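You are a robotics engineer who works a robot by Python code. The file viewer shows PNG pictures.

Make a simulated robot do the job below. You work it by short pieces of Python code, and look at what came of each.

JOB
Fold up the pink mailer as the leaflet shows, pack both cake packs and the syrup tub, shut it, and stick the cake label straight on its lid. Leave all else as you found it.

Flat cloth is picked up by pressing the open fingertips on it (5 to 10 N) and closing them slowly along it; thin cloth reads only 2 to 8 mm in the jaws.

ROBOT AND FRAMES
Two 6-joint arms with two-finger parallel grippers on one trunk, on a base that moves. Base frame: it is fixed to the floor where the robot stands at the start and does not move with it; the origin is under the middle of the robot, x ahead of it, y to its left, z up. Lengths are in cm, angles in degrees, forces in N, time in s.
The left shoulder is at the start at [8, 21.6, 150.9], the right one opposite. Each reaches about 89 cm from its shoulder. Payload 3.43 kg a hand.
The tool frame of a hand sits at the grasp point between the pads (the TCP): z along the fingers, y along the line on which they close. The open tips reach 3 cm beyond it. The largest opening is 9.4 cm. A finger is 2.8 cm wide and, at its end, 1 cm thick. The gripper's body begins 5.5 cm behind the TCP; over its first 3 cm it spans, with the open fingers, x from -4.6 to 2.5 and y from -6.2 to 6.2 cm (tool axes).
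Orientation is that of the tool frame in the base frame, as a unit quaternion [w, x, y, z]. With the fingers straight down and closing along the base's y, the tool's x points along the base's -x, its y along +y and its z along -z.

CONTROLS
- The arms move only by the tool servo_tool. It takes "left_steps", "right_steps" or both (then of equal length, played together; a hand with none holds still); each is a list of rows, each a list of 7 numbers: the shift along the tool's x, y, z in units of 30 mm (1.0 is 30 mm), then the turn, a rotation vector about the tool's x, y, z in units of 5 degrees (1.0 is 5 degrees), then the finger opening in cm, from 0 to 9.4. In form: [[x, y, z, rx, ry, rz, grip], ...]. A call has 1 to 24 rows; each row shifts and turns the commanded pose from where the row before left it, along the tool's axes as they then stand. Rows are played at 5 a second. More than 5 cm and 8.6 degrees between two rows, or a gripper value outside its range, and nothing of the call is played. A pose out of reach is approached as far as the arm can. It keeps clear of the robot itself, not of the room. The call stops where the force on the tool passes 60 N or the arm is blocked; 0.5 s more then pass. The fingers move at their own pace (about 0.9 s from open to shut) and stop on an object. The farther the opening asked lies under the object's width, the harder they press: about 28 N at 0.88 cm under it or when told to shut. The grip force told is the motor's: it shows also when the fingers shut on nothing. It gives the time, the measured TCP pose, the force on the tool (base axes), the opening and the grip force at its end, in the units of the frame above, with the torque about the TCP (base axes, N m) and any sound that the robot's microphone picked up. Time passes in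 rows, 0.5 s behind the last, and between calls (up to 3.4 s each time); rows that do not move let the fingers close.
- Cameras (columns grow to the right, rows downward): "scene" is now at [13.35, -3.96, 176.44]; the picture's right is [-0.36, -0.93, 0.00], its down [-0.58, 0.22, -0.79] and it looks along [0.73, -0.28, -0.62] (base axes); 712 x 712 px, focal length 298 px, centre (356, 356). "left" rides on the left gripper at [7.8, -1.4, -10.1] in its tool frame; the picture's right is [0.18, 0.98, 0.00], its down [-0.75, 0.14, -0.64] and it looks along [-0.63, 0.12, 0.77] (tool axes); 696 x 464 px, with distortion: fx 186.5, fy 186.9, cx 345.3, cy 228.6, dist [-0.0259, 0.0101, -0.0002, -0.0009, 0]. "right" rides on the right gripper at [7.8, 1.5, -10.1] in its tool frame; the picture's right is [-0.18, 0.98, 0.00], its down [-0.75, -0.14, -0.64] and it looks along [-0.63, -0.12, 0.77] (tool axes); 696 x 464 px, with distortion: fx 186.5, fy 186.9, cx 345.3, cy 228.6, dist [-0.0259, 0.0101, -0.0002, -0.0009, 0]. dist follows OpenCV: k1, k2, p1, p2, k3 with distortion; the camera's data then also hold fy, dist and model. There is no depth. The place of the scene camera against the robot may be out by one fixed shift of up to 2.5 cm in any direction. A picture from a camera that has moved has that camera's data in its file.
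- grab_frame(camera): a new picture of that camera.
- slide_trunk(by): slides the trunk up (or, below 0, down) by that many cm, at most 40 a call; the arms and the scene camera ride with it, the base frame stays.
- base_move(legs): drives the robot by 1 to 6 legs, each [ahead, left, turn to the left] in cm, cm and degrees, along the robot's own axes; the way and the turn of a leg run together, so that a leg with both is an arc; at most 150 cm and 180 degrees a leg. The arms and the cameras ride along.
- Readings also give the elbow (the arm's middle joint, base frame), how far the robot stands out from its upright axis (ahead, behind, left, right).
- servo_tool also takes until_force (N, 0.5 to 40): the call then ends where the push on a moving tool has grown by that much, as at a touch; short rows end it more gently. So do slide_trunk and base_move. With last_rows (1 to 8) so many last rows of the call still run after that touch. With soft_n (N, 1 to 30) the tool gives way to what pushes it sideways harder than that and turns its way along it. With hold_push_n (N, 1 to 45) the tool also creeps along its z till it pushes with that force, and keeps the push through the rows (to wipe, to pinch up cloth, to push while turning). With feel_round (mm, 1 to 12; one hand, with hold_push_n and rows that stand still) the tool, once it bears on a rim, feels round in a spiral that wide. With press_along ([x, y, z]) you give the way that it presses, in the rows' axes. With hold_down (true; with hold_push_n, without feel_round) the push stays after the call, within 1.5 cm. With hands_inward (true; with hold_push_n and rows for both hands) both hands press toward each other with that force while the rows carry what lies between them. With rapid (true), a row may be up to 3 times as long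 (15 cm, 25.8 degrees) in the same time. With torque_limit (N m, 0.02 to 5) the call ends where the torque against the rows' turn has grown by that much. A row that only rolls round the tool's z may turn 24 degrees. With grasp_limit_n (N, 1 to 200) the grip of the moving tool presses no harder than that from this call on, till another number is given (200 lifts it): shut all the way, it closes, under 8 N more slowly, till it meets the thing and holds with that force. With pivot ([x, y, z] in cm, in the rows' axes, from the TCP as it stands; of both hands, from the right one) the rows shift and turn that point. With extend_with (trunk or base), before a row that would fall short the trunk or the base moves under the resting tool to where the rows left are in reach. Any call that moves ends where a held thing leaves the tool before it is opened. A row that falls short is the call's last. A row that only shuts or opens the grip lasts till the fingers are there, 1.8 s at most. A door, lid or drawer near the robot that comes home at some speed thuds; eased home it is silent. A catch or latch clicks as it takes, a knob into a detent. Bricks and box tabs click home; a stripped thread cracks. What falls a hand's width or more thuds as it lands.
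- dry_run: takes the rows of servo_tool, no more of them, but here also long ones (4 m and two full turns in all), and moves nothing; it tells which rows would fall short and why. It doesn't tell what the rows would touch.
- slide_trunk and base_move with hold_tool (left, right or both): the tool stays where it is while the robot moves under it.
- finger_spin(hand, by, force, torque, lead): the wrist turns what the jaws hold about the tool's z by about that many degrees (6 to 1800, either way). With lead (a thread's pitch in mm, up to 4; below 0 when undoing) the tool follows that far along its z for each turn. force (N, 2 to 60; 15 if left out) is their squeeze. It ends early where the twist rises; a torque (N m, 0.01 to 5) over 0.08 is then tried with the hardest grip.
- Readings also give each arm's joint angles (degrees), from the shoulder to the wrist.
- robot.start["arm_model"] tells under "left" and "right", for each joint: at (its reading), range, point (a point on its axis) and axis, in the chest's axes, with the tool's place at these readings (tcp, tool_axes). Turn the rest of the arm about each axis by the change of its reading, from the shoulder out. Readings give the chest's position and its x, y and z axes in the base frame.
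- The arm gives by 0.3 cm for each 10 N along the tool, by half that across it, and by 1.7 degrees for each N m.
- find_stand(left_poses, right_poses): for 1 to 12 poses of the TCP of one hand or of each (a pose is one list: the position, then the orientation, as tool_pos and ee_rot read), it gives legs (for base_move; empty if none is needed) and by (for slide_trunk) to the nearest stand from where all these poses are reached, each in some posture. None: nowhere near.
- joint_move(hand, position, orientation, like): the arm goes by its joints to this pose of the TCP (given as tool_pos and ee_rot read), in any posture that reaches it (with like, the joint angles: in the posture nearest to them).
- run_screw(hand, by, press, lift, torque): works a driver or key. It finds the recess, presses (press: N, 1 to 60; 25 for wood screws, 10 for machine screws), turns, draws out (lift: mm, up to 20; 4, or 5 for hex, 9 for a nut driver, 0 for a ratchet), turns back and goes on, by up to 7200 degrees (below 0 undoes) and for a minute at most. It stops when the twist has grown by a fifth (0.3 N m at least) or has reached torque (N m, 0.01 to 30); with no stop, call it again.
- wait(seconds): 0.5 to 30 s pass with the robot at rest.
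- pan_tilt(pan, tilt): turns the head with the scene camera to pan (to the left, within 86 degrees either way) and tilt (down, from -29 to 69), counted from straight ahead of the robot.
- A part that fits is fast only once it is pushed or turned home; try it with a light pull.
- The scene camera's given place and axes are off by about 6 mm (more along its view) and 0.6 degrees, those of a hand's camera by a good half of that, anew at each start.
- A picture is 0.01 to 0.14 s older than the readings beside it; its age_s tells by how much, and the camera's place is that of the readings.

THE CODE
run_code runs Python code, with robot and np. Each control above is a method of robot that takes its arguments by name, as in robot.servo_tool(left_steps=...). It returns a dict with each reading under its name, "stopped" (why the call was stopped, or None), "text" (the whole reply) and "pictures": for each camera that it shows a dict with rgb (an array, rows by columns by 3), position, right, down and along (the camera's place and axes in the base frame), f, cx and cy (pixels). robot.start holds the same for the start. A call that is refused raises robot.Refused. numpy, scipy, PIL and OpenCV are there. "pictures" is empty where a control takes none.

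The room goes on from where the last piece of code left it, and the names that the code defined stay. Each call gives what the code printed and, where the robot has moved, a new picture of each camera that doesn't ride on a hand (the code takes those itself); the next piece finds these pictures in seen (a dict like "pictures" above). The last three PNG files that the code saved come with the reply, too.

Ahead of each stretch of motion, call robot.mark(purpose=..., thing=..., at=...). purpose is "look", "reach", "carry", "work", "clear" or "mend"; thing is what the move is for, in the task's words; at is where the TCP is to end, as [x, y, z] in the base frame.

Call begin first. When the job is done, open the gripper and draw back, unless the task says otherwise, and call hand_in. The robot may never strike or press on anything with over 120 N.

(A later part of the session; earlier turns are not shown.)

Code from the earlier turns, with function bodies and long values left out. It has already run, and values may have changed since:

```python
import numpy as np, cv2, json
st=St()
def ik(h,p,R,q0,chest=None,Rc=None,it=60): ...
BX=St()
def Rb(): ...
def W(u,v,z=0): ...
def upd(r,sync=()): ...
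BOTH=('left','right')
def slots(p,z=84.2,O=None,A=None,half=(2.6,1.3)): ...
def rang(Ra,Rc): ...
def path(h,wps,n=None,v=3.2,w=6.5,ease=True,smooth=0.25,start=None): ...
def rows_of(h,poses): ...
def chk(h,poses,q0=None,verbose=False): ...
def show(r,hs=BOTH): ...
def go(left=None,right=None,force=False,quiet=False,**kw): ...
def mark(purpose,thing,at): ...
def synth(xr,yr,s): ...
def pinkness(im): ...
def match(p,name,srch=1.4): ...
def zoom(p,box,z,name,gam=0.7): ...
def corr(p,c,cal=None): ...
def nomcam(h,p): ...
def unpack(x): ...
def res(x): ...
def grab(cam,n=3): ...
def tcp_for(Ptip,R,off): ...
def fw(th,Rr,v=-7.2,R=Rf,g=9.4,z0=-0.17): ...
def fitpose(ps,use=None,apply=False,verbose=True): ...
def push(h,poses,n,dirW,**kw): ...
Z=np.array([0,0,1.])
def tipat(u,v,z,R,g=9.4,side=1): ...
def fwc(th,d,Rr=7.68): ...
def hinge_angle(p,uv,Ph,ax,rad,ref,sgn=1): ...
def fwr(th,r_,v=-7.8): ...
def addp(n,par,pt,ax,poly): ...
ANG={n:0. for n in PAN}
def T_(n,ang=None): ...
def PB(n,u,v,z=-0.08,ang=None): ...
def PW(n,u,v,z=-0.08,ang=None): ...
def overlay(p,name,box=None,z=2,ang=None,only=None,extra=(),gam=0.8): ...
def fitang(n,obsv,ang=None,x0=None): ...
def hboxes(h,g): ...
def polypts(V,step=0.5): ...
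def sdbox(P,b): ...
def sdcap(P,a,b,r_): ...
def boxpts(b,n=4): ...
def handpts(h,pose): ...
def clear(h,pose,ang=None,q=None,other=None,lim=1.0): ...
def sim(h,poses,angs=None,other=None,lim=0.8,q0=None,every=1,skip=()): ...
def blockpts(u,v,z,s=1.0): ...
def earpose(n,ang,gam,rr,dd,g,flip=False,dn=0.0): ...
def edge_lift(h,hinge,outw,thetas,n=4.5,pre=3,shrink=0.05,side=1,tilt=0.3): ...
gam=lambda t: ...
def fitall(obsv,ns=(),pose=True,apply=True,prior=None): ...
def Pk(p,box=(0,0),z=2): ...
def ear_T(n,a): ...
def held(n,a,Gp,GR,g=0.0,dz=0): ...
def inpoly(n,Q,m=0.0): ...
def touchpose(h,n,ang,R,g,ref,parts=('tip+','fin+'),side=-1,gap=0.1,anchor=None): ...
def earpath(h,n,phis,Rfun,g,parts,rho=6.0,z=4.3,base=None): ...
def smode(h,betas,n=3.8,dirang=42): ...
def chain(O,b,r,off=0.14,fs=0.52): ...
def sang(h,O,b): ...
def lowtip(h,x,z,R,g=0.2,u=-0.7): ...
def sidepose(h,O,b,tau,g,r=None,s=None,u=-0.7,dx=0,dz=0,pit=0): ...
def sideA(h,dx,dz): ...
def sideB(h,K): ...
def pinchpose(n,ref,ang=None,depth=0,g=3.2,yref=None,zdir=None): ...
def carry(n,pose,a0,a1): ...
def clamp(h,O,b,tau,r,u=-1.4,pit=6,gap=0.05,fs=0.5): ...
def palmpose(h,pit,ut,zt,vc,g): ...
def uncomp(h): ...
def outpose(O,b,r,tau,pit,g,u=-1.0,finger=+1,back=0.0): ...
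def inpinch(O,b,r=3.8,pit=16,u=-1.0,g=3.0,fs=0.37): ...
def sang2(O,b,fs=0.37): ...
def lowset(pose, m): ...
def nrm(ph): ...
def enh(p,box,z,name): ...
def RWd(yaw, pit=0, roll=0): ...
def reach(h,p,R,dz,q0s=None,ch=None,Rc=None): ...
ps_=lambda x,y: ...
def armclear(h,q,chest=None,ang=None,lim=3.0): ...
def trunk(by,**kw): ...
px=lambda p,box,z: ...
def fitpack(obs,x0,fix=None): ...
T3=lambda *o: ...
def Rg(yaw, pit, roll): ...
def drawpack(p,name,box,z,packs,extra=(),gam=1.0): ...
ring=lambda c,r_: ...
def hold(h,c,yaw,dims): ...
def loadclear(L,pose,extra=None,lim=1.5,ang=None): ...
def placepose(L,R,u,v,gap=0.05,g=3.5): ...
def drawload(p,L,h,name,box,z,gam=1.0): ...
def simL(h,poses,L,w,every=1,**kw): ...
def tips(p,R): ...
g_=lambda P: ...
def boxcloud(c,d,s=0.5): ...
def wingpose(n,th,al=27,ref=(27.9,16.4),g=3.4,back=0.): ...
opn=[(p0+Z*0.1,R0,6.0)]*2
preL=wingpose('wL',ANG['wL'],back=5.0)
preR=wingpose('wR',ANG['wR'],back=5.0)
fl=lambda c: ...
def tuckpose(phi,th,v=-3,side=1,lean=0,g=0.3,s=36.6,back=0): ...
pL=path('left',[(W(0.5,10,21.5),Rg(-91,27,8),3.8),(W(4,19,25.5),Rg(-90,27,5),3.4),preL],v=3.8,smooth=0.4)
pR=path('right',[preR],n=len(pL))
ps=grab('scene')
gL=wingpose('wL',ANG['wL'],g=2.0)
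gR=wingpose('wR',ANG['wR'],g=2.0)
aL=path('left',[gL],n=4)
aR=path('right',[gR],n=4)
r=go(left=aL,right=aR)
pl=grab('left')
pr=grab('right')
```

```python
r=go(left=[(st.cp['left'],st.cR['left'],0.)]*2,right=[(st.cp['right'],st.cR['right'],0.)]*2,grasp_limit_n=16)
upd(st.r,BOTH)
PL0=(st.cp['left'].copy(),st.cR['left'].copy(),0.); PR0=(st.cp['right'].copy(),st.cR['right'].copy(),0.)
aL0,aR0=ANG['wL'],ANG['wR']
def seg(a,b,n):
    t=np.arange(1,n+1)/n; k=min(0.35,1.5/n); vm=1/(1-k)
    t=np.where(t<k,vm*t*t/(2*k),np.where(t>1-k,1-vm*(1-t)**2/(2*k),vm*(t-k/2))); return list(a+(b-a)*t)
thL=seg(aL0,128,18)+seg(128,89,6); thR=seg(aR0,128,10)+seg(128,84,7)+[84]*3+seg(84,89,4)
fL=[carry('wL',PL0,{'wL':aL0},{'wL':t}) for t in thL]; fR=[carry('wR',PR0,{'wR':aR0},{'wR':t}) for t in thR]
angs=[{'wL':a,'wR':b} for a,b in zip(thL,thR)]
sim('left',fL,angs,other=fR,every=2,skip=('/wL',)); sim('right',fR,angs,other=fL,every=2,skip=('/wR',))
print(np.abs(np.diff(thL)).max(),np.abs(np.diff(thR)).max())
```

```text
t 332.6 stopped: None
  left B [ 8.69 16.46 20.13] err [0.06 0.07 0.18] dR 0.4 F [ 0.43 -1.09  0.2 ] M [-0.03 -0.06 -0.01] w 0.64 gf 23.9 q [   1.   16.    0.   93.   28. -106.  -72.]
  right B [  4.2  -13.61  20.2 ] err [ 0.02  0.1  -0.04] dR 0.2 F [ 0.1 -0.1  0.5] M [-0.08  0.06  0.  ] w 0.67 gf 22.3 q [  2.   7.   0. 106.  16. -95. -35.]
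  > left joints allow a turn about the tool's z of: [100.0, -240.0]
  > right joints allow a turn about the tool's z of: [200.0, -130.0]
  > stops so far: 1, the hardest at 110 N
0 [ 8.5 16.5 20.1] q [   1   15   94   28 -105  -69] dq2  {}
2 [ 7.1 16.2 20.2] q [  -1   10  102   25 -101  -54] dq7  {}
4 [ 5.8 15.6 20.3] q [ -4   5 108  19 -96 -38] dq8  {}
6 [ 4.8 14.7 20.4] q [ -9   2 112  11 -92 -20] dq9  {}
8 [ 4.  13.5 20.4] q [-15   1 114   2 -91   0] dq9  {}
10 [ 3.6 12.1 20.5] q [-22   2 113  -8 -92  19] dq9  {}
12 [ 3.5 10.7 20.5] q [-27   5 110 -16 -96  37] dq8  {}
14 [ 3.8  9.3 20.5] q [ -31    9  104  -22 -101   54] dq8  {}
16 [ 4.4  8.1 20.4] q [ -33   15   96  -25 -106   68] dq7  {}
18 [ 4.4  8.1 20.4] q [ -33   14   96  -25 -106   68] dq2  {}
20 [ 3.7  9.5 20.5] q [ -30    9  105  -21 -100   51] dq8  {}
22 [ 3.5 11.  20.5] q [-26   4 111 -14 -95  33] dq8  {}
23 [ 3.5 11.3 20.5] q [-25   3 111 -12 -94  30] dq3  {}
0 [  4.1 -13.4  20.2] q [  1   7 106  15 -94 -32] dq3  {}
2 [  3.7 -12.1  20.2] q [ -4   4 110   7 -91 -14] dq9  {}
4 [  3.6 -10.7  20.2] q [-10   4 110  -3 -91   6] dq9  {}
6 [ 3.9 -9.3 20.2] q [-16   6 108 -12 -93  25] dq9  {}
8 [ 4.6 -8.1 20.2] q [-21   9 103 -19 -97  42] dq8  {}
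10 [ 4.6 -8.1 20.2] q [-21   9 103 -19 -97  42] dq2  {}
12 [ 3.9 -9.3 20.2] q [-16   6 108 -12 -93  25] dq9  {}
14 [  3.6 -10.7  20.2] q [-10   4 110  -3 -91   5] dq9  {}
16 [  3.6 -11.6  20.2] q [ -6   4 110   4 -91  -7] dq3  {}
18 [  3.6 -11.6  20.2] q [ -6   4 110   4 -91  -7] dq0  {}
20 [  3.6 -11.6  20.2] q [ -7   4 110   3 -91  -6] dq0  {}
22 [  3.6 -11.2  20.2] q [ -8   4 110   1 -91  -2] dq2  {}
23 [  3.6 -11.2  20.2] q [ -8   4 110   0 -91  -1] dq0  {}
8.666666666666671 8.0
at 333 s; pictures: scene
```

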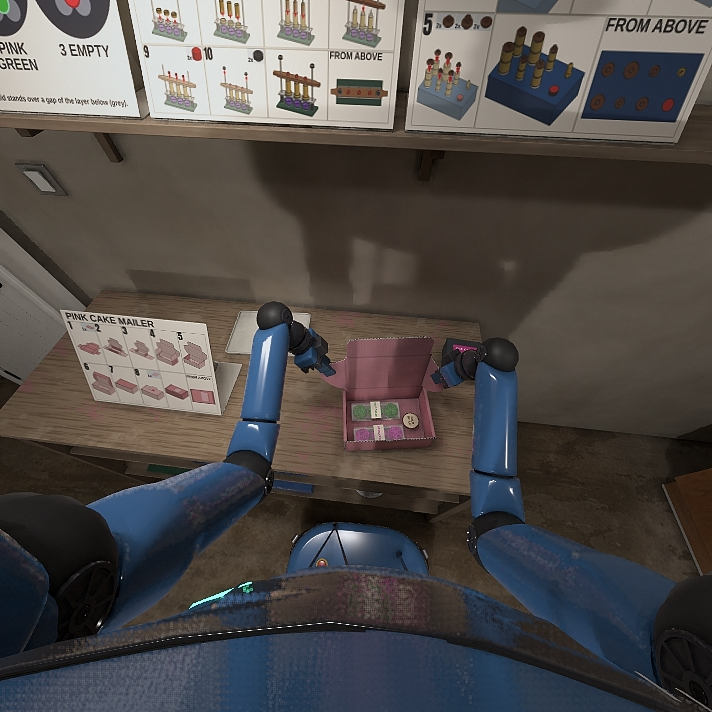

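```python
thL=seg(aL0,128,18)+seg(128,90,6); thR=seg(aR0,128,10)+seg(128,84,7)+[84]*3+seg(84,90,4)
fL=[carry('wL',PL0,{'wL':aL0},{'wL':t}) for t in thL]; fR=[carry('wR',PR0,{'wR':aR0},{'wR':t}) for t in thR]
mark('work','lid wings of the mailer',fL[-1][0])
r=go(left=fL,right=fR,until_force=18)
pl=grab('left'); pr=grab('right'); ps=grab('scene')
a={'wL':90,'wR':90}
overlay(pl,'a.png',(150,0,550,300),3,ang=a,only=['base','lid','wL','wR','SL'],gam=0.7); overlay(pr,'b.png',(150,0,550,300),3,ang=a,only=['base','lid','wL','wR','SR'],gam=0.7)
```

```text
t 339.6 stopped: None
  left B [ 3.2  11.37 20.32] err [-0.26  0.16 -0.15] dR 0.6 F [ 0.35 -1.59  4.4 ] M [-0.05 -0.14 -0.12] w 0.64 gf 24.3 q [-26.   3.   0. 111. -13. -94.  31.]
  right B [  3.36 -11.2   20.26] err [-0.22 -0.13  0.02] dR 0.4 F [-1.15  1.46  2.1 ] M [-0.01 -0.05  0.11] w 0.67 gf 21.9 q [ -8.   4.   0. 110.   0. -90.   0.]
  > left joints allow a turn about the tool's z of: [200.0, -140.0]
  > right joints allow a turn about the tool's z of: [170.0, -170.0]
  > stops so far: 1, the hardest at 110 N
at 340 s; pictures: scene, a.png, b.png
```

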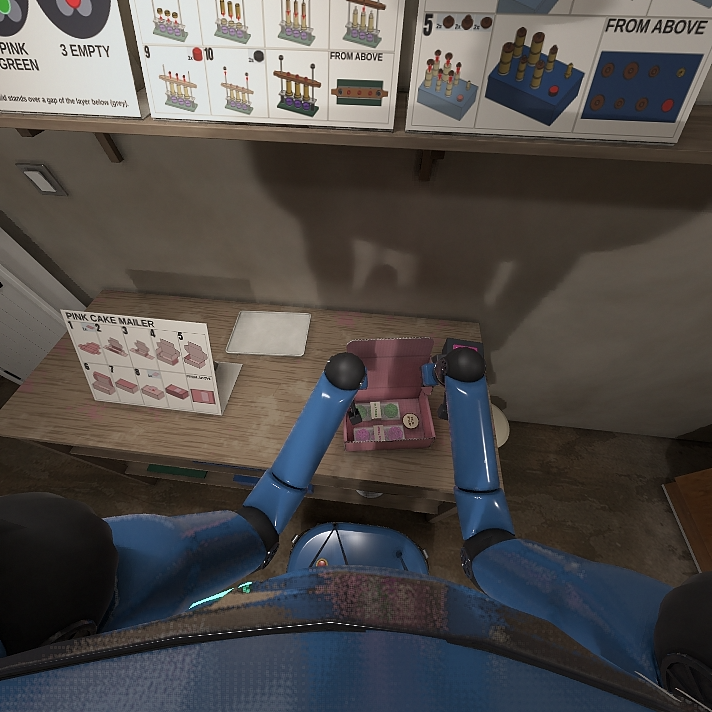

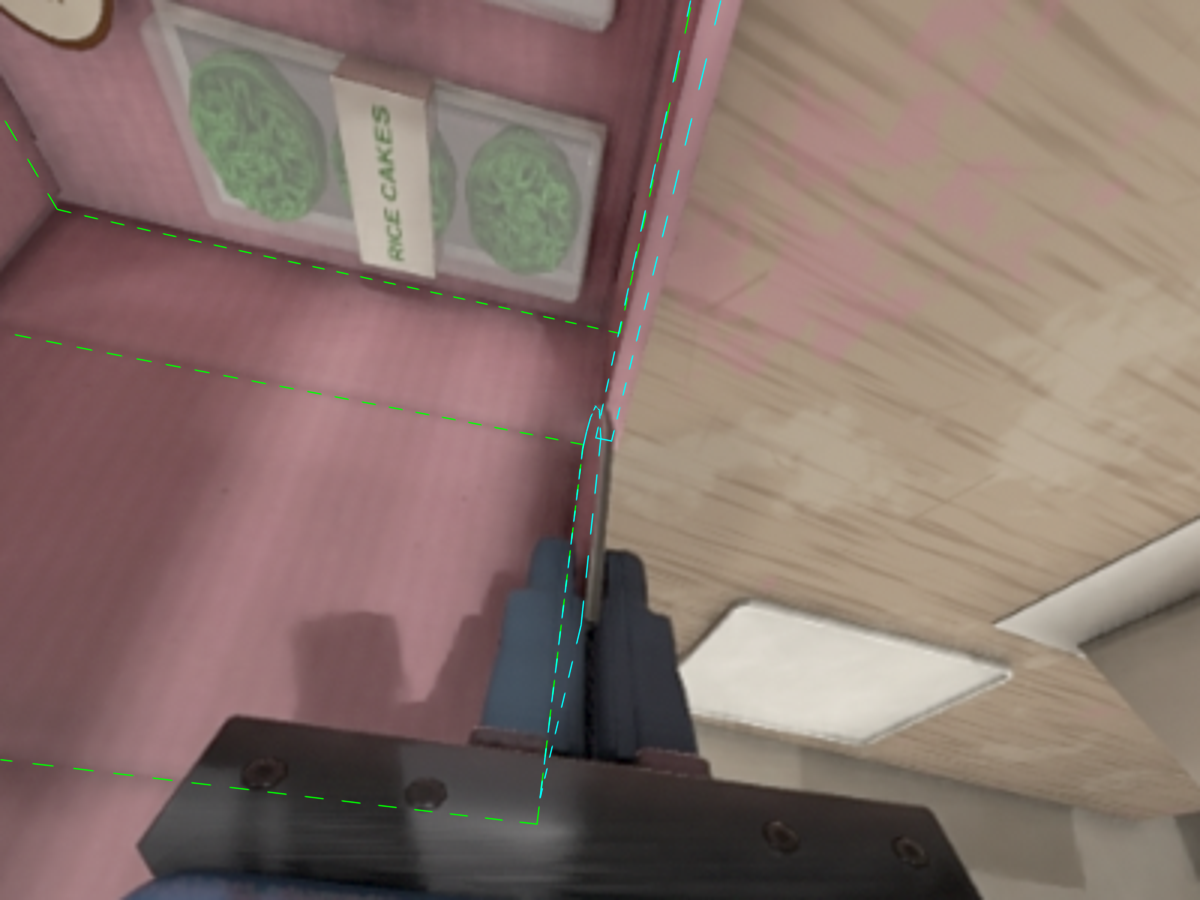

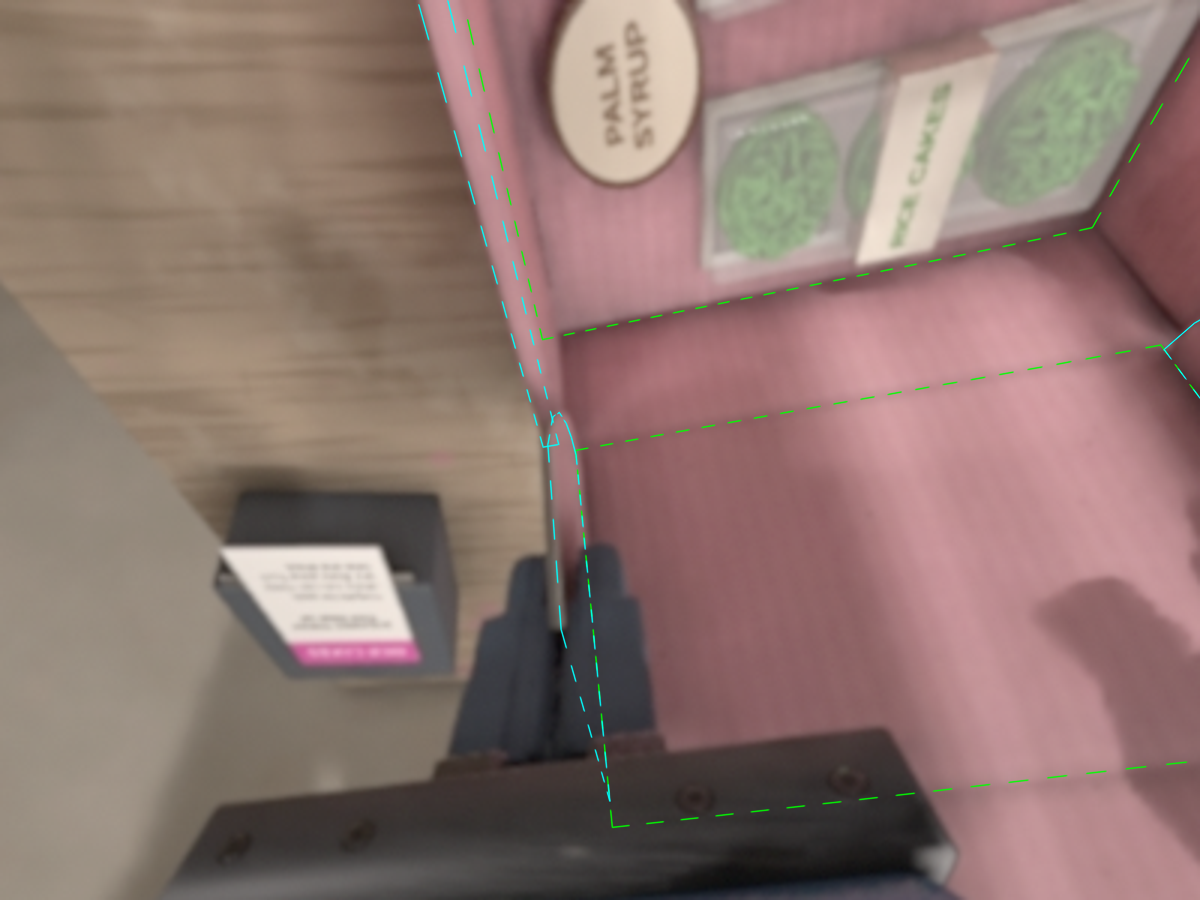

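```python
def creaseM(h,n):
    Rp_,tp=ear_T('lid',{}); sg=1 if n=='wL' else -1
    c=Rp_@[28,sg*11.15,-0.08]+tp; ax=Rp_[:,0]*sg
    return float((st.m[h]+np.cross((st.p[h]-c)/100,st.f[h]))@ax)
r=upd(robot.wait(seconds=1.0)); show(r)
print(creaseM('left','wL'),creaseM('right','wR'))
```

```text
t 340.6 stopped: None
  left B [ 3.2  11.37 20.32] err [-0.26  0.16 -0.15] dR 0.6 F [-0.56 -1.12  3.8 ] M [ 0.04 -0.09 -0.09] w 0.64 gf 24.2 q [-26.   3.   0. 111. -13. -94.  31.]
  right B [  3.36 -11.21  20.26] err [-0.22 -0.14  0.02] dR 0.3 F [-0.74  1.28  3.  ] M [-0.04 -0.1   0.06] w 0.67 gf 22.2 q [ -8.   3.   0. 111.   0. -90.  -0.]
  > stops so far: 1, the hardest at 110 N
-0.0229705098703324 0.012097039000793824
at 341 s; pictures: scene
```

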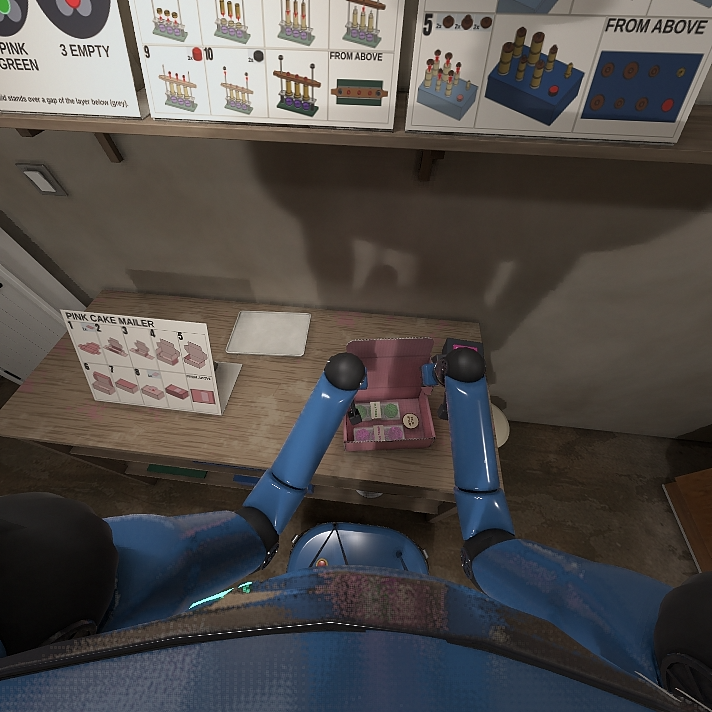

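```python
mark('clear','lid wings of the mailer',st.p['left'])
r=go(left=[(st.cp['left'],st.cR['left'],3.0)]*2,right=[(st.cp['right'],st.cR['right'],3.0)]*2)
pl=grab('left'); pr=grab('right'); ps=grab('scene')
ANG.update(wL=90.,wR=90.)
overlay(pl,'a.png',(280,20,420,260),5,only=['base','lid','wL','SL'],gam=0.7); overlay(pr,'b.png',(270,20,410,260),5,only=['base','lid','wR','SR'],gam=0.7)
```

```text
t 341.9 stopped: None
  left B [ 3.23 11.37 20.32] err [-0.23  0.16 -0.15] dR 0.6 F [ 0.06  1.3  -1.5 ] M [0.05 0.   0.01] w 2.95 gf 0.1 q [-26.   3.   0. 111. -13. -94.  31.]
  right B [  3.45 -11.05  20.24] err [-0.12  0.03 -0.  ] dR 0.2 F [-0.21  0.19 -1.1 ] M [-0.04 -0.    0.04] w 2.94 gf 0.0 q [ -9.   4.   0. 110.  -0. -90.   0.]
  > left joints allow a turn about the tool's z of: [200.0, -140.0]
  > right joints allow a turn about the tool's z of: [170.0, -170.0]
  > stops so far: 1, the hardest at 110 N
at 342 s; pictures: scene, a.png, b.png
```

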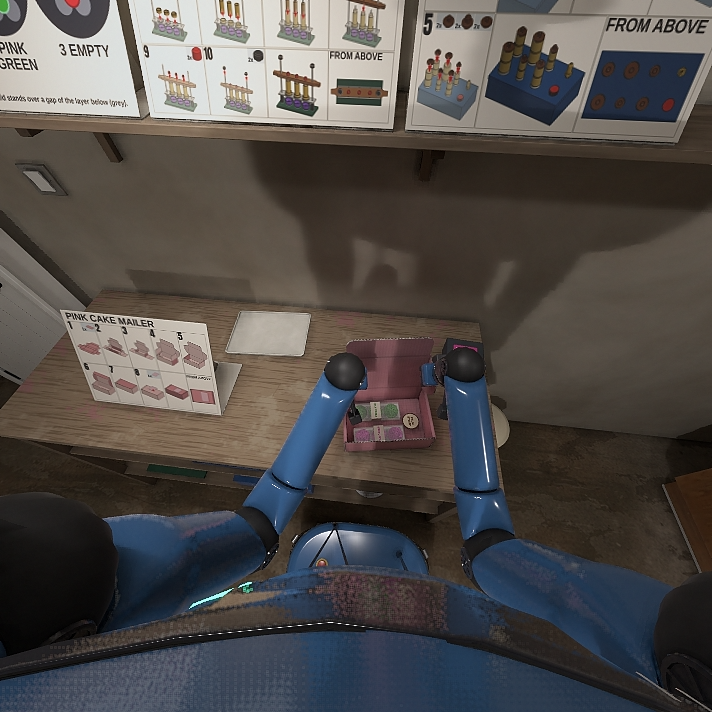

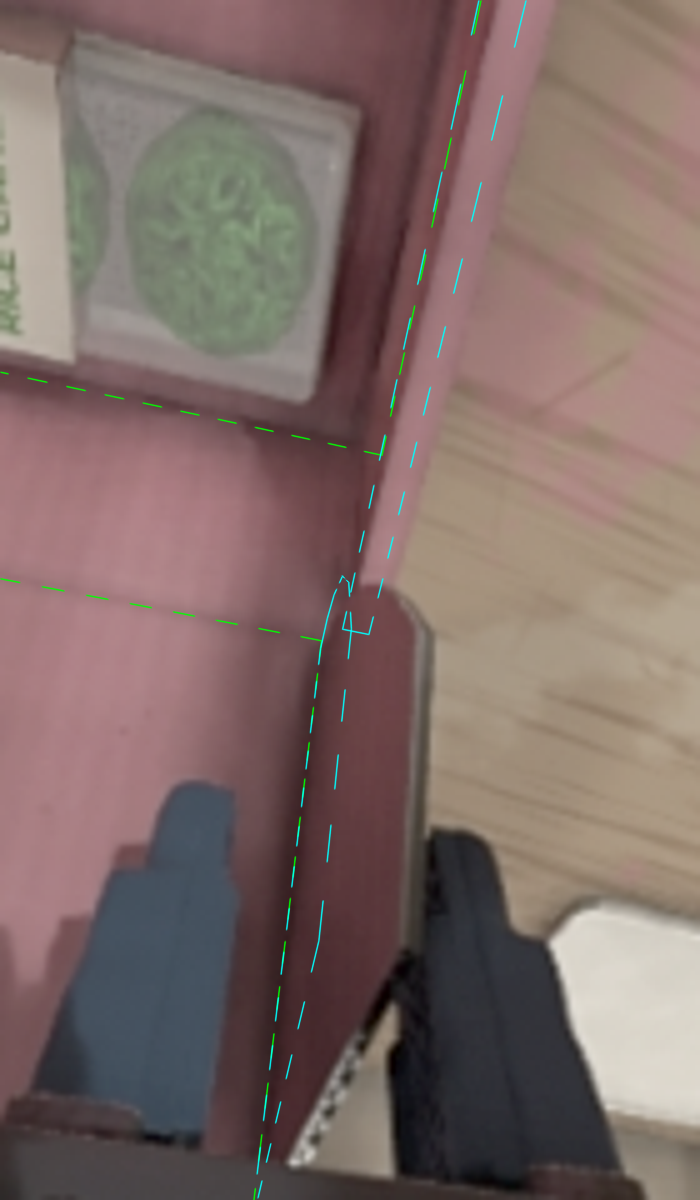

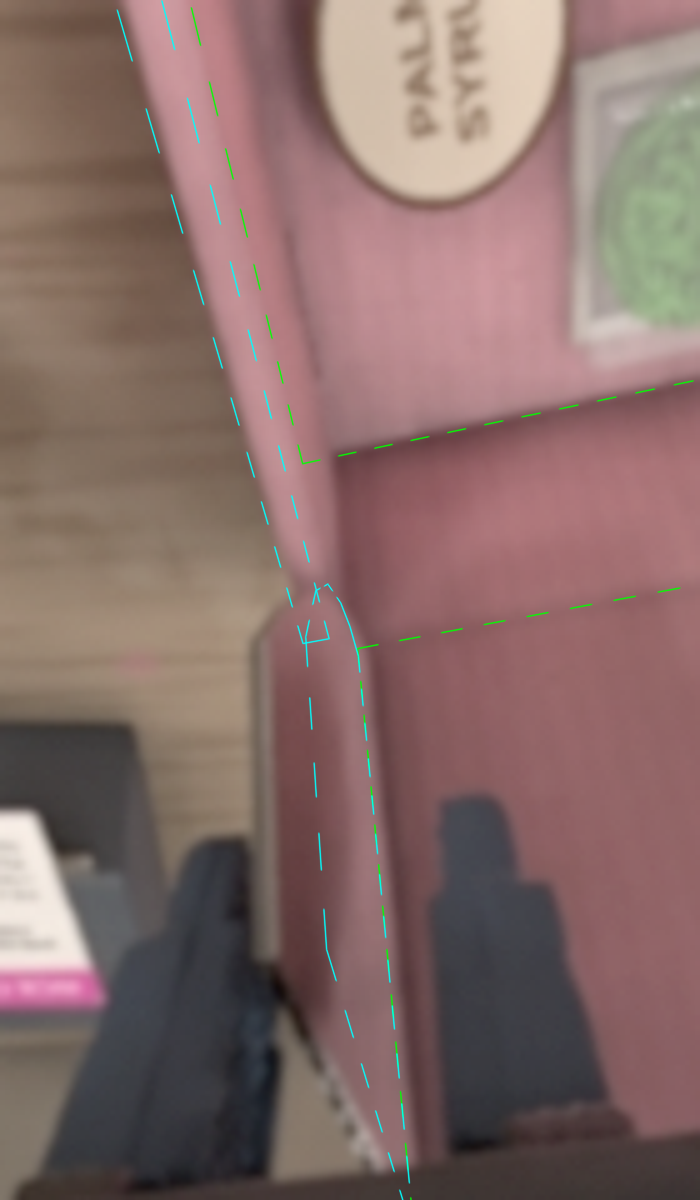

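```python
r=go(left=[(st.cp['left'],st.cR['left'],6.0)]*2,right=[(st.cp['right'],st.cR['right'],6.0)]*2)
pl=grab('left'); pr=grab('right'); ps=grab('scene')
a=dict(wL=75.,wR=75.)
overlay(pl,'a.png',(280,20,440,260),5,ang=a,only=['base','lid','wL','SL'],gam=0.7); overlay(pr,'b.png',(250,20,410,260),5,ang=a,only=['base','lid','wR','SR'],gam=0.7)
```

```text
t 342.9 stopped: None
  left B [ 3.24 11.37 20.29] err [-0.22  0.16 -0.18] dR 0.6 F [ 0.12 -0.7   0.2 ] M [ 0.01 -0.02  0.  ] w 5.95 gf 0.0 q [-26.   3.   0. 111. -13. -94.  31.]
  right B [  3.46 -11.05  20.21] err [-0.11  0.03 -0.03] dR 0.2 F [ 0.41 -0.29  0.6 ] M [-0.01  0.03 -0.01] w 5.97 gf 0.0 q [ -9.   4.   0. 110.  -0. -90.   0.]
  > left joints allow a turn about the tool's z of: [200.0, -140.0]
  > right joints allow a turn about the tool's z of: [170.0, -170.0]
  > stops so far: 1, the hardest at 110 N
at 343 s; pictures: scene, a.png, b.png
```

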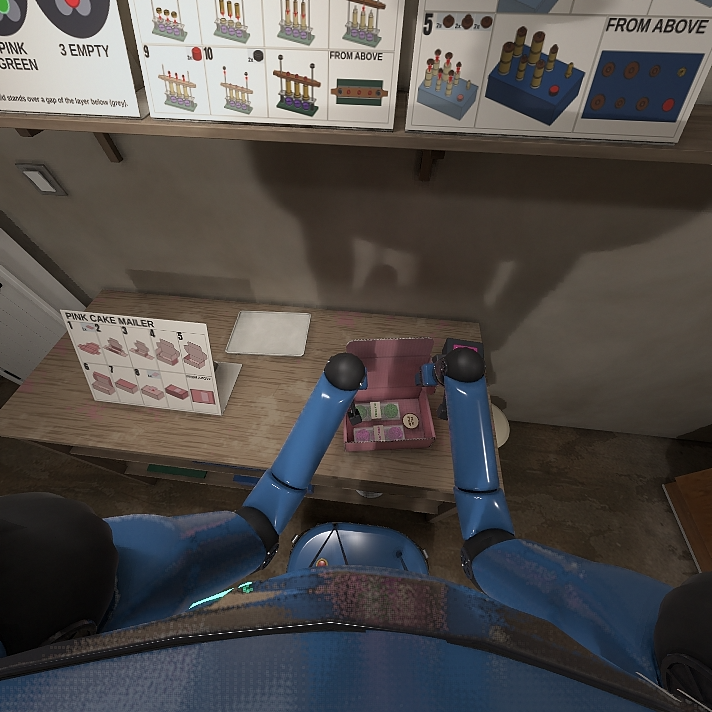

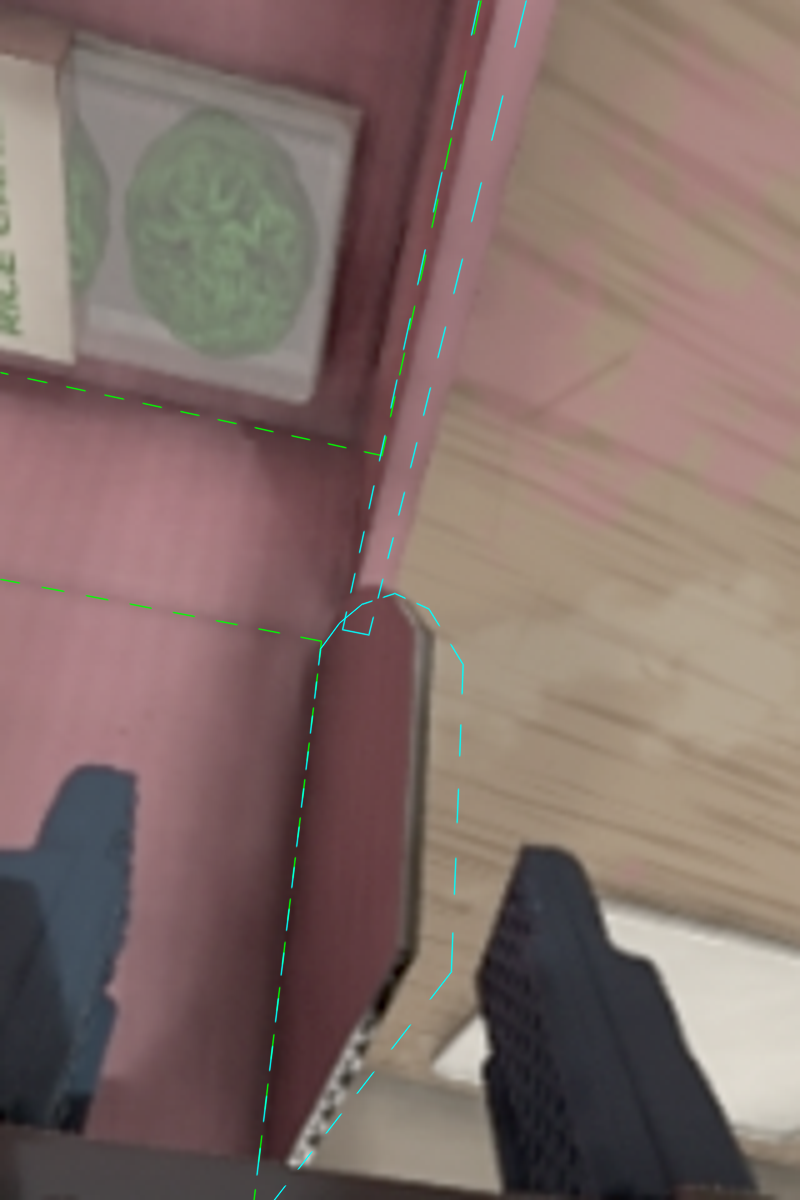

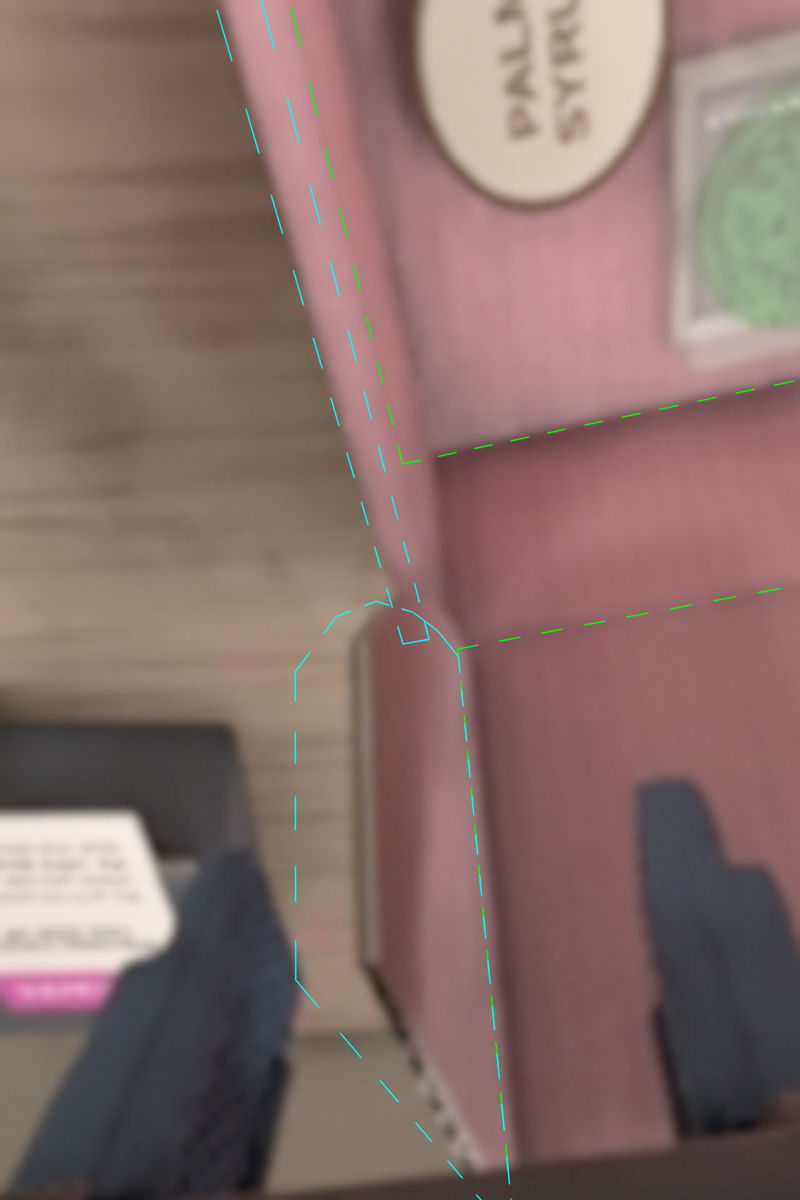

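```python
L_=Pk(pl,(280,20),5); R_=Pk(pr,(250,20),5)
obs=[L_(423,632,'wL',(22.6,18.05)),L_(409,955,'wL',(27.9,18.05)),R_(362,640,'wR',(22.6,-18.05)),R_(369,965,'wR',(27.9,-18.05)),
     L_(553,10,'SL',((-7,20.0),(7,20.0))),L_(412,520,'SL',((-7,20.0),(7,20.0))),R_(226,10,'SR',((-7,-20.0),(7,-20.0))),R_(385,560,'SR',((-7,-20.0),(7,-20.0))),
     L_(20,372,'base',((7.8,-5),(7.8,5))),R_(780,384,'base',((7.8,-5),(7.8,5))),R_(450,456,'base',((7.8,-5),(7.8,5))),L_(298,1160,'wL',((27.9,18.05),(30.2,11.15))),R_(470,1160,'wR',((27.9,-18.05),(30.2,-11.15)))]
ANG.update(wL=81.,wR=82.)
fitall(obs,['wL','wR','lid'],prior={'lid':3})
qL,qR=st.q['left'],st.q['right']
for al,ref in ((27,(27.9,16.9)),(36,(27.5,16.8)),(42,(27.3,16.9))):
  for thL_,thR_ in ((82,138.5),(138.5,80)):
    a={'wL':thL_,'wR':thR_}; PL=wingpose('wL',thL_,al,ref,g=0.64); PR=wingpose('wR',thR_,al,ref,g=0.64)
    qL,e,er,_=ik('left',PL[0],PL[1],st.q['left']); qR,e2,er2,_=ik('right',PR[0],PR[1],st.q['right'])
    print(al,thL_,thR_,np.delete(qL,2).round(),round(e+er,1),fl(clear('left',PL,a,qL,PR,1.5)),np.delete(qR,2).round(),round(e2+er2,1),fl(clear('right',PR,a,qR,PL,1.5)))
```

```text
pose [-0.03  0.21  0.2 ] {'wL': 82.6, 'wR': 82.1, 'lid': -2.8} res [ 0.6  0.3  0.6 -0.2 -0.4 -0.4  0.5 -0.6  0.6 -0.4  0.3 -0.7 -1.2 -0.3
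  0.2  0.2 -0.1  0.4  0.6  0.2  1.6]
27 82 138.5 [-23.   1. 114.  -9. -93.  21.] 0.0 {'body/OTHER': 0.36} [ -24.   13.   98.  -24. -101.   57.] 0.0 {'tip+/lid': 1.14, 'fin+/lid': 1.48, 'body/T': 0.02, 'motor/T': 0.68, 'cam/OTHER': 0.72}
27 138.5 80 [ -34.   19.   89.  -26. -109.   81.] 0.0 {'tip-/lid': 1.12, 'fin-/lid': 1.48, 'body/T': 0.06, 'motor/T': 0.71, 'cam/OTHER': 0.99} [ -5.   3. 111.   6. -92. -12.] 0.0 {'body/OTHER': 0.76}
36 82 138.5 [-25.  -4. 116. -13. -82.  24.] 0.0 {'body/OTHER': -0.15} [-28.  10.  98. -32. -95.  60.] 0.0 {'tip+/lid': 0.85, 'fin+/lid': 1.47, 'body/T': 0.49, 'motor/T': 1.33, 'cam/OTHER': 0.52, 'brk/OTHER': 2.01}
36 138.5 80 [ -37.   19.   87.  -35. -107.   83.] 0.0 {'tip-/lid': 0.87, 'fin-/lid': 1.49, 'body/T': 0.49, 'motor/T': 1.34, 'cam/OTHER': 0.87, 'brk/OTHER': 2.38} [ -4.  -2. 113.   8. -80. -14.] 0.0 {'body/OTHER': 0.27}
42 82 138.5 [-26.  -7. 116. -17. -74.  26.] 0.0 {'body/OTHER': -0.12, 'flange/OTHER': 2.42} [-30.   9.  98. -38. -92.  63.] 0.0 {'tip+/lid': 0.78, 'body/T': 0.88, 'flange/OTHER': 1.62, 'cam/OTHER': -0.18, 'brk/OTHER': 1.86, 'arm/OTHER': 1.5}
42 138.5 80 [ -39.   18.   84.  -41. -106.   85.] 0.0 {'tip-/lid': 0.8, 'body/T': 0.87, 'flange/OTHER': 1.94, 'cam/OTHER': 0.12, 'brk/OTHER': 2.14} [ -3.  -5. 114.  11. -72. -15.] 0.0 {'body/OTHER': -0.02}
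at 343 s; pictures: none, as the robot has not moved
```

```python
al,ref=33,(27.6,16.9)
nL=wingpose('wL',ANG['wL'],al,ref,g=2.2); nR=wingpose('wR',ANG['wR'],al,ref,g=2.2)
thR=seg(ANG['wR'],137,9)+seg(137,66,10)+[66]*2+seg(66,89,5); thL=seg(ANG['wL'],66,5)+[66]*5+seg(66,137,10)+seg(137,89,6+0)
thR=seg(ANG['wR'],137,9)+seg(137,66,10)+[66]*3+seg(66,89,5); thL=seg(ANG['wL'],66,5)+[66]*5+seg(66,137,10)+seg(137,89,8)
thR+=[89]*(len(thL)-len(thR))
print(len(thL),len(thR),np.abs(np.diff(thL)).max(),np.abs(np.diff(thR)).max())
fL=[wingpose('wL',t,al,ref,g=0.64) for t in thL]; fR=[wingpose('wR',t,al,ref,g=0.64) for t in thR]
angs=[{'wL':a,'wR':b} for a,b in zip(thL,thR)]
sim('left',fL,angs,other=fR,every=1,skip=('/wL',)); sim('right',fR,angs,other=fL,every=2,skip=('/wR',))
```

```text
28 28 8.352941176470608 8.352941176470608
0 [ 3. 12. 20.] q [-24  -3 115 -11 -85  22] dq9  {}
1 [ 3.1 12.5 20. ] q [-21  -3 116  -7 -84  16] dq5  {}
2 [ 3.2 12.9 20. ] q [-19  -4 117  -4 -83   9] dq6  {}
3 [ 3.4 13.3 20. ] q [-17  -4 117   0 -83   3] dq6  {}
4 [ 3.4 13.5 20. ] q [-16  -4 117   1 -83   1] dq2  {}
5 [ 3.4 13.5 20. ] q [-16  -4 117   1 -83   1] dq0  {}
6 [ 3.4 13.5 20. ] q [-16  -4 117   1 -83   1] dq0  {}
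7 [ 3.4 13.5 20. ] q [-16  -4 117   1 -83   1] dq0  {}
8 [ 3.4 13.5 20. ] q [-16  -4 117   1 -83   1] dq0  {}
9 [ 3.4 13.5 20. ] q [-16  -4 117   1 -83   1] dq0  {}
10 [ 3.3 13.2 20. ] q [-17  -4 117  -1 -83   5] dq3  {}
11 [ 3.1 12.5 20. ] q [-21  -3 116  -7 -84  15] dq10  {}
12 [ 3.  11.7 20. ] q [-25  -2 115 -13 -86  26] dq11  {}
13 [ 3.  10.8 20. ] q [-29   0 112 -19 -89  37] dq10  {}
14 [ 3.1 10.  20. ] q [-32   3 109 -23 -93  46] dq9  {}
15 [ 3.3  9.2 20. ] q [-34   6 105 -27 -97  55] dq8  {}
16 [ 3.6  8.4 20. ] q [ -35   10  101  -29 -100   63] dq8  {}
17 [ 4.1  7.7 19.9] q [ -36   13   96  -31 -103   71] dq8  {}
18 [ 4.6  7.1 19.9] q [ -36   17   91  -32 -106   79] dq7  {}
19 [ 4.8  6.9 19.9] q [ -36   18   89  -32 -107   81] dq2  {'body/T': 0.51}
20 [ 4.6  7.1 19.9] q [ -36   17   90  -32 -106   79] dq2  {}
21 [ 4.2  7.6 19.9] q [ -36   14   95  -31 -104   73] dq6  {}
22 [ 3.7  8.2 20. ] q [ -35   10   99  -30 -101   65] dq7  {}
23 [ 3.4  8.9 20. ] q [-34   7 104 -28 -98  58] dq7  {}
24 [ 3.2  9.6 20. ] q [-33   4 107 -25 -95  51] dq7  {}
25 [ 3.  10.3 20. ] q [-31   2 110 -22 -91  43] dq8  {}
26 [ 3. 11. 20.] q [-28   0 113 -18 -89  35] dq7  {}
27 [ 2.9 11.3 20. ] q [-27  -1 114 -16 -88  32] dq2  {}
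0 [  3.  -11.7  20. ] q [ -6  -1 113   4 -83  -7] dq7  {}
2 [  3.  -10.3  20. ] q [-13   0 113  -7 -84  12] dq9  {}
4 [ 3.4 -8.9 20. ] q [-20   2 110 -17 -88  31] dq9  {}
6 [ 4.2 -7.6 19.9] q [-24   7 104 -25 -93  48] dq8  {}
8 [ 4.8 -6.9 19.9] q [-26  10  99 -29 -97  57] dq2  {'body/T': 0.54}
10 [ 4.1 -7.7 19.9] q [-24   6 105 -25 -93  46] dq8  {}
12 [ 3.3 -9.2 20. ] q [-18   2 111 -15 -86  27] dq10  {}
14 [  3.  -10.8  20. ] q [-11  -1 113  -3 -83   5] dq11  {}
16 [  3.1 -12.5  20. ] q [ -2   0 112  10 -85 -18] dq11  {}
18 [  3.4 -13.5  20. ] q [  2   2 110  17 -88 -31] dq3  {}
20 [  3.4 -13.5  20. ] q [  2   2 110  17 -88 -31] dq0  {}
22 [  3.4 -13.3  20. ] q [  1   2 110  16 -87 -28] dq2  {}
24 [  3.  -12.1  20. ] q [ -4   0 113   7 -84 -12] dq8  {}
26 [  2.9 -11.3  20. ] q [ -9  -1 113   1 -83  -1] dq2  {}
27 [  2.9 -11.3  20. ] q [ -9  -1 113   1 -83  -1] dq0  {}
at 343 s; pictures: none, as the robot has not moved
```

```python
upd(st.r,BOTH)
mark('mend','lid wings of the mailer',nL[0])
r=go(left=path('left',[nL],n=3)+[(nL[0],nL[1],0.)]*2,right=path('right',[nR],n=3)+[(nR[0],nR[1],0.)]*2)
upd(st.r,BOTH)
PL0=(st.cp['left'].copy(),st.cR['left'].copy(),0.); PR0=(st.cp['right'].copy(),st.cR['right'].copy(),0.)
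aL0,aR0=ANG['wL'],ANG['wR']
thR=seg(aR0,137,8)+seg(137,66,10)+[66]+seg(66,89,5); thL=seg(aL0,66,4)+[66]*3+seg(66,137,10)+seg(137,90,7)
fL=[carry('wL',PL0,{'wL':aL0},{'wL':t}) for t in thL]; fR=[carry('wR',PR0,{'wR':aR0},{'wR':t}) for t in thR]
angs=[{'wL':a,'wR':b} for a,b in zip(thL,thR)]
worst=[(i,fl(clear('left',(fL[i][0],fL[i][1],.64),angs[i],None,(fR[i][0],fR[i][1],.64))),fl(clear('right',(fR[i][0],fR[i][1],.64),angs[i],None,(fL[i][0],fL[i][1],.64)))) for i in range(24)]
print([w for w in worst if w[1] or w[2]])
```

```text
t 346.2 stopped: None
  left B [ 3.05 11.86 19.87] err [ 0.05 -0.03 -0.13] dR 0.5 F [ 0.64 -1.38 -0.1 ] M [ 0.07  0.04 -0.1 ] w 0.65 gf 21.9 q [-24.  -2.   0. 114. -12. -86.  23.]
  right B [  3.04 -12.09  20.05] err [ 0.04 -0.15  0.05] dR 0.4 F [-0.63  0.98 -0.2 ] M [-0.    0.04  0.05] w 0.67 gf 21.8 q [ -5.  -0.   0. 113.   6. -84. -11.]
  > left joints allow a turn about the tool's z of: [190.0, -140.0]
  > right joints allow a turn about the tool's z of: [180.0, -160.0]
  > stops so far: 1, the hardest at 110 N
[(7, {}, {'body/T': 0.64}), (8, {'body/OTHER': 2.32}, {'cam/OTHER': 2.4}), (15, {'body/T': 0.86, 'cam/OTHER': 2.47}, {'body/OTHER': 2.41}), (16, {'body/T': 0.47}, {}), (17, {'body/T': 0.86}, {})]
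at 346 s; pictures: scene
```

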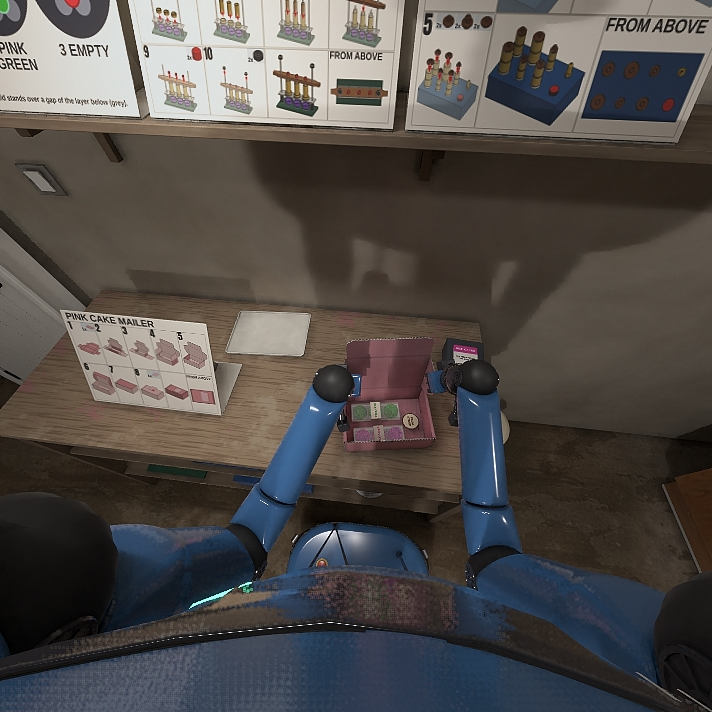

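```python
mark('work','lid wings of the mailer',fL[-1][0])
r=go(left=fL,right=fR,until_force=18)
if not r['stopped']:
    mark('clear','lid wings of the mailer',st.p['left'])
    r=go(left=[(st.cp['left'],st.cR['left'],3.2)]*2,right=[(st.cp['right'],st.cR['right'],3.2)]*2)
pl=grab('left'); pr=grab('right'); ps=grab('scene')
ANG.update(wL=89.,wR=89.)
overlay(pl,'a.png',(280,20,420,260),5,only=['base','lid','wL','SL'],gam=0.7); overlay(pr,'b.png',(270,20,410,260),5,only=['base','lid','wR','SR'],gam=0.7)
```

```text
t 354.1 stopped: None
  left B [ 3.05 11.2  19.96] err [0.04 0.07 0.09] dR 0.4 F [-0.56 -1.52  0.5 ] M [ 0.08 -0.03 -0.09] w 0.65 gf 21.6 q [-27.  -0.   0. 113. -16. -88.  32.]
  right B [  3.   -11.26  20.03] err [ 0.03  0.14 -0.02] dR 0.2 F [0.17 1.11 2.5 ] M [-0.02  0.01  0.07] w 0.67 gf 21.6 q [ -8.  -0.   0. 113.   1. -83.  -1.]
  > left joints allow a turn about the tool's z of: [200.0, -140.0]
  > right joints allow a turn about the tool's z of: [170.0, -170.0]
  > stops so far: 1, the hardest at 110 N
t 355.1 stopped: None
  left B [ 3.   11.22 20.01] err [-0.01  0.09  0.14] dR 0.3 F [0.28 0.61 0.2 ] M [-0.    0.04  0.  ] w 3.16 gf 0.1 q [-27.  -0.   0. 113. -16. -88.  32.]
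  right B [  3.01 -11.27  19.99] err [ 0.04  0.13 -0.06] dR 0.1 F [ 0.81 -0.18  0.3 ] M [-0.    0.03  0.01] w 3.15 gf 0.0 q [ -8.  -0.   0. 113.   1. -83.  -1.]
  > left joints allow a turn about the tool's z of: [200.0, -140.0]
  > right joints allow a turn about the tool's z of: [170.0, -170.0]
  > stops so far: 1, the hardest at 110 N
at 355 s; pictures: scene, a.png, b.png
```

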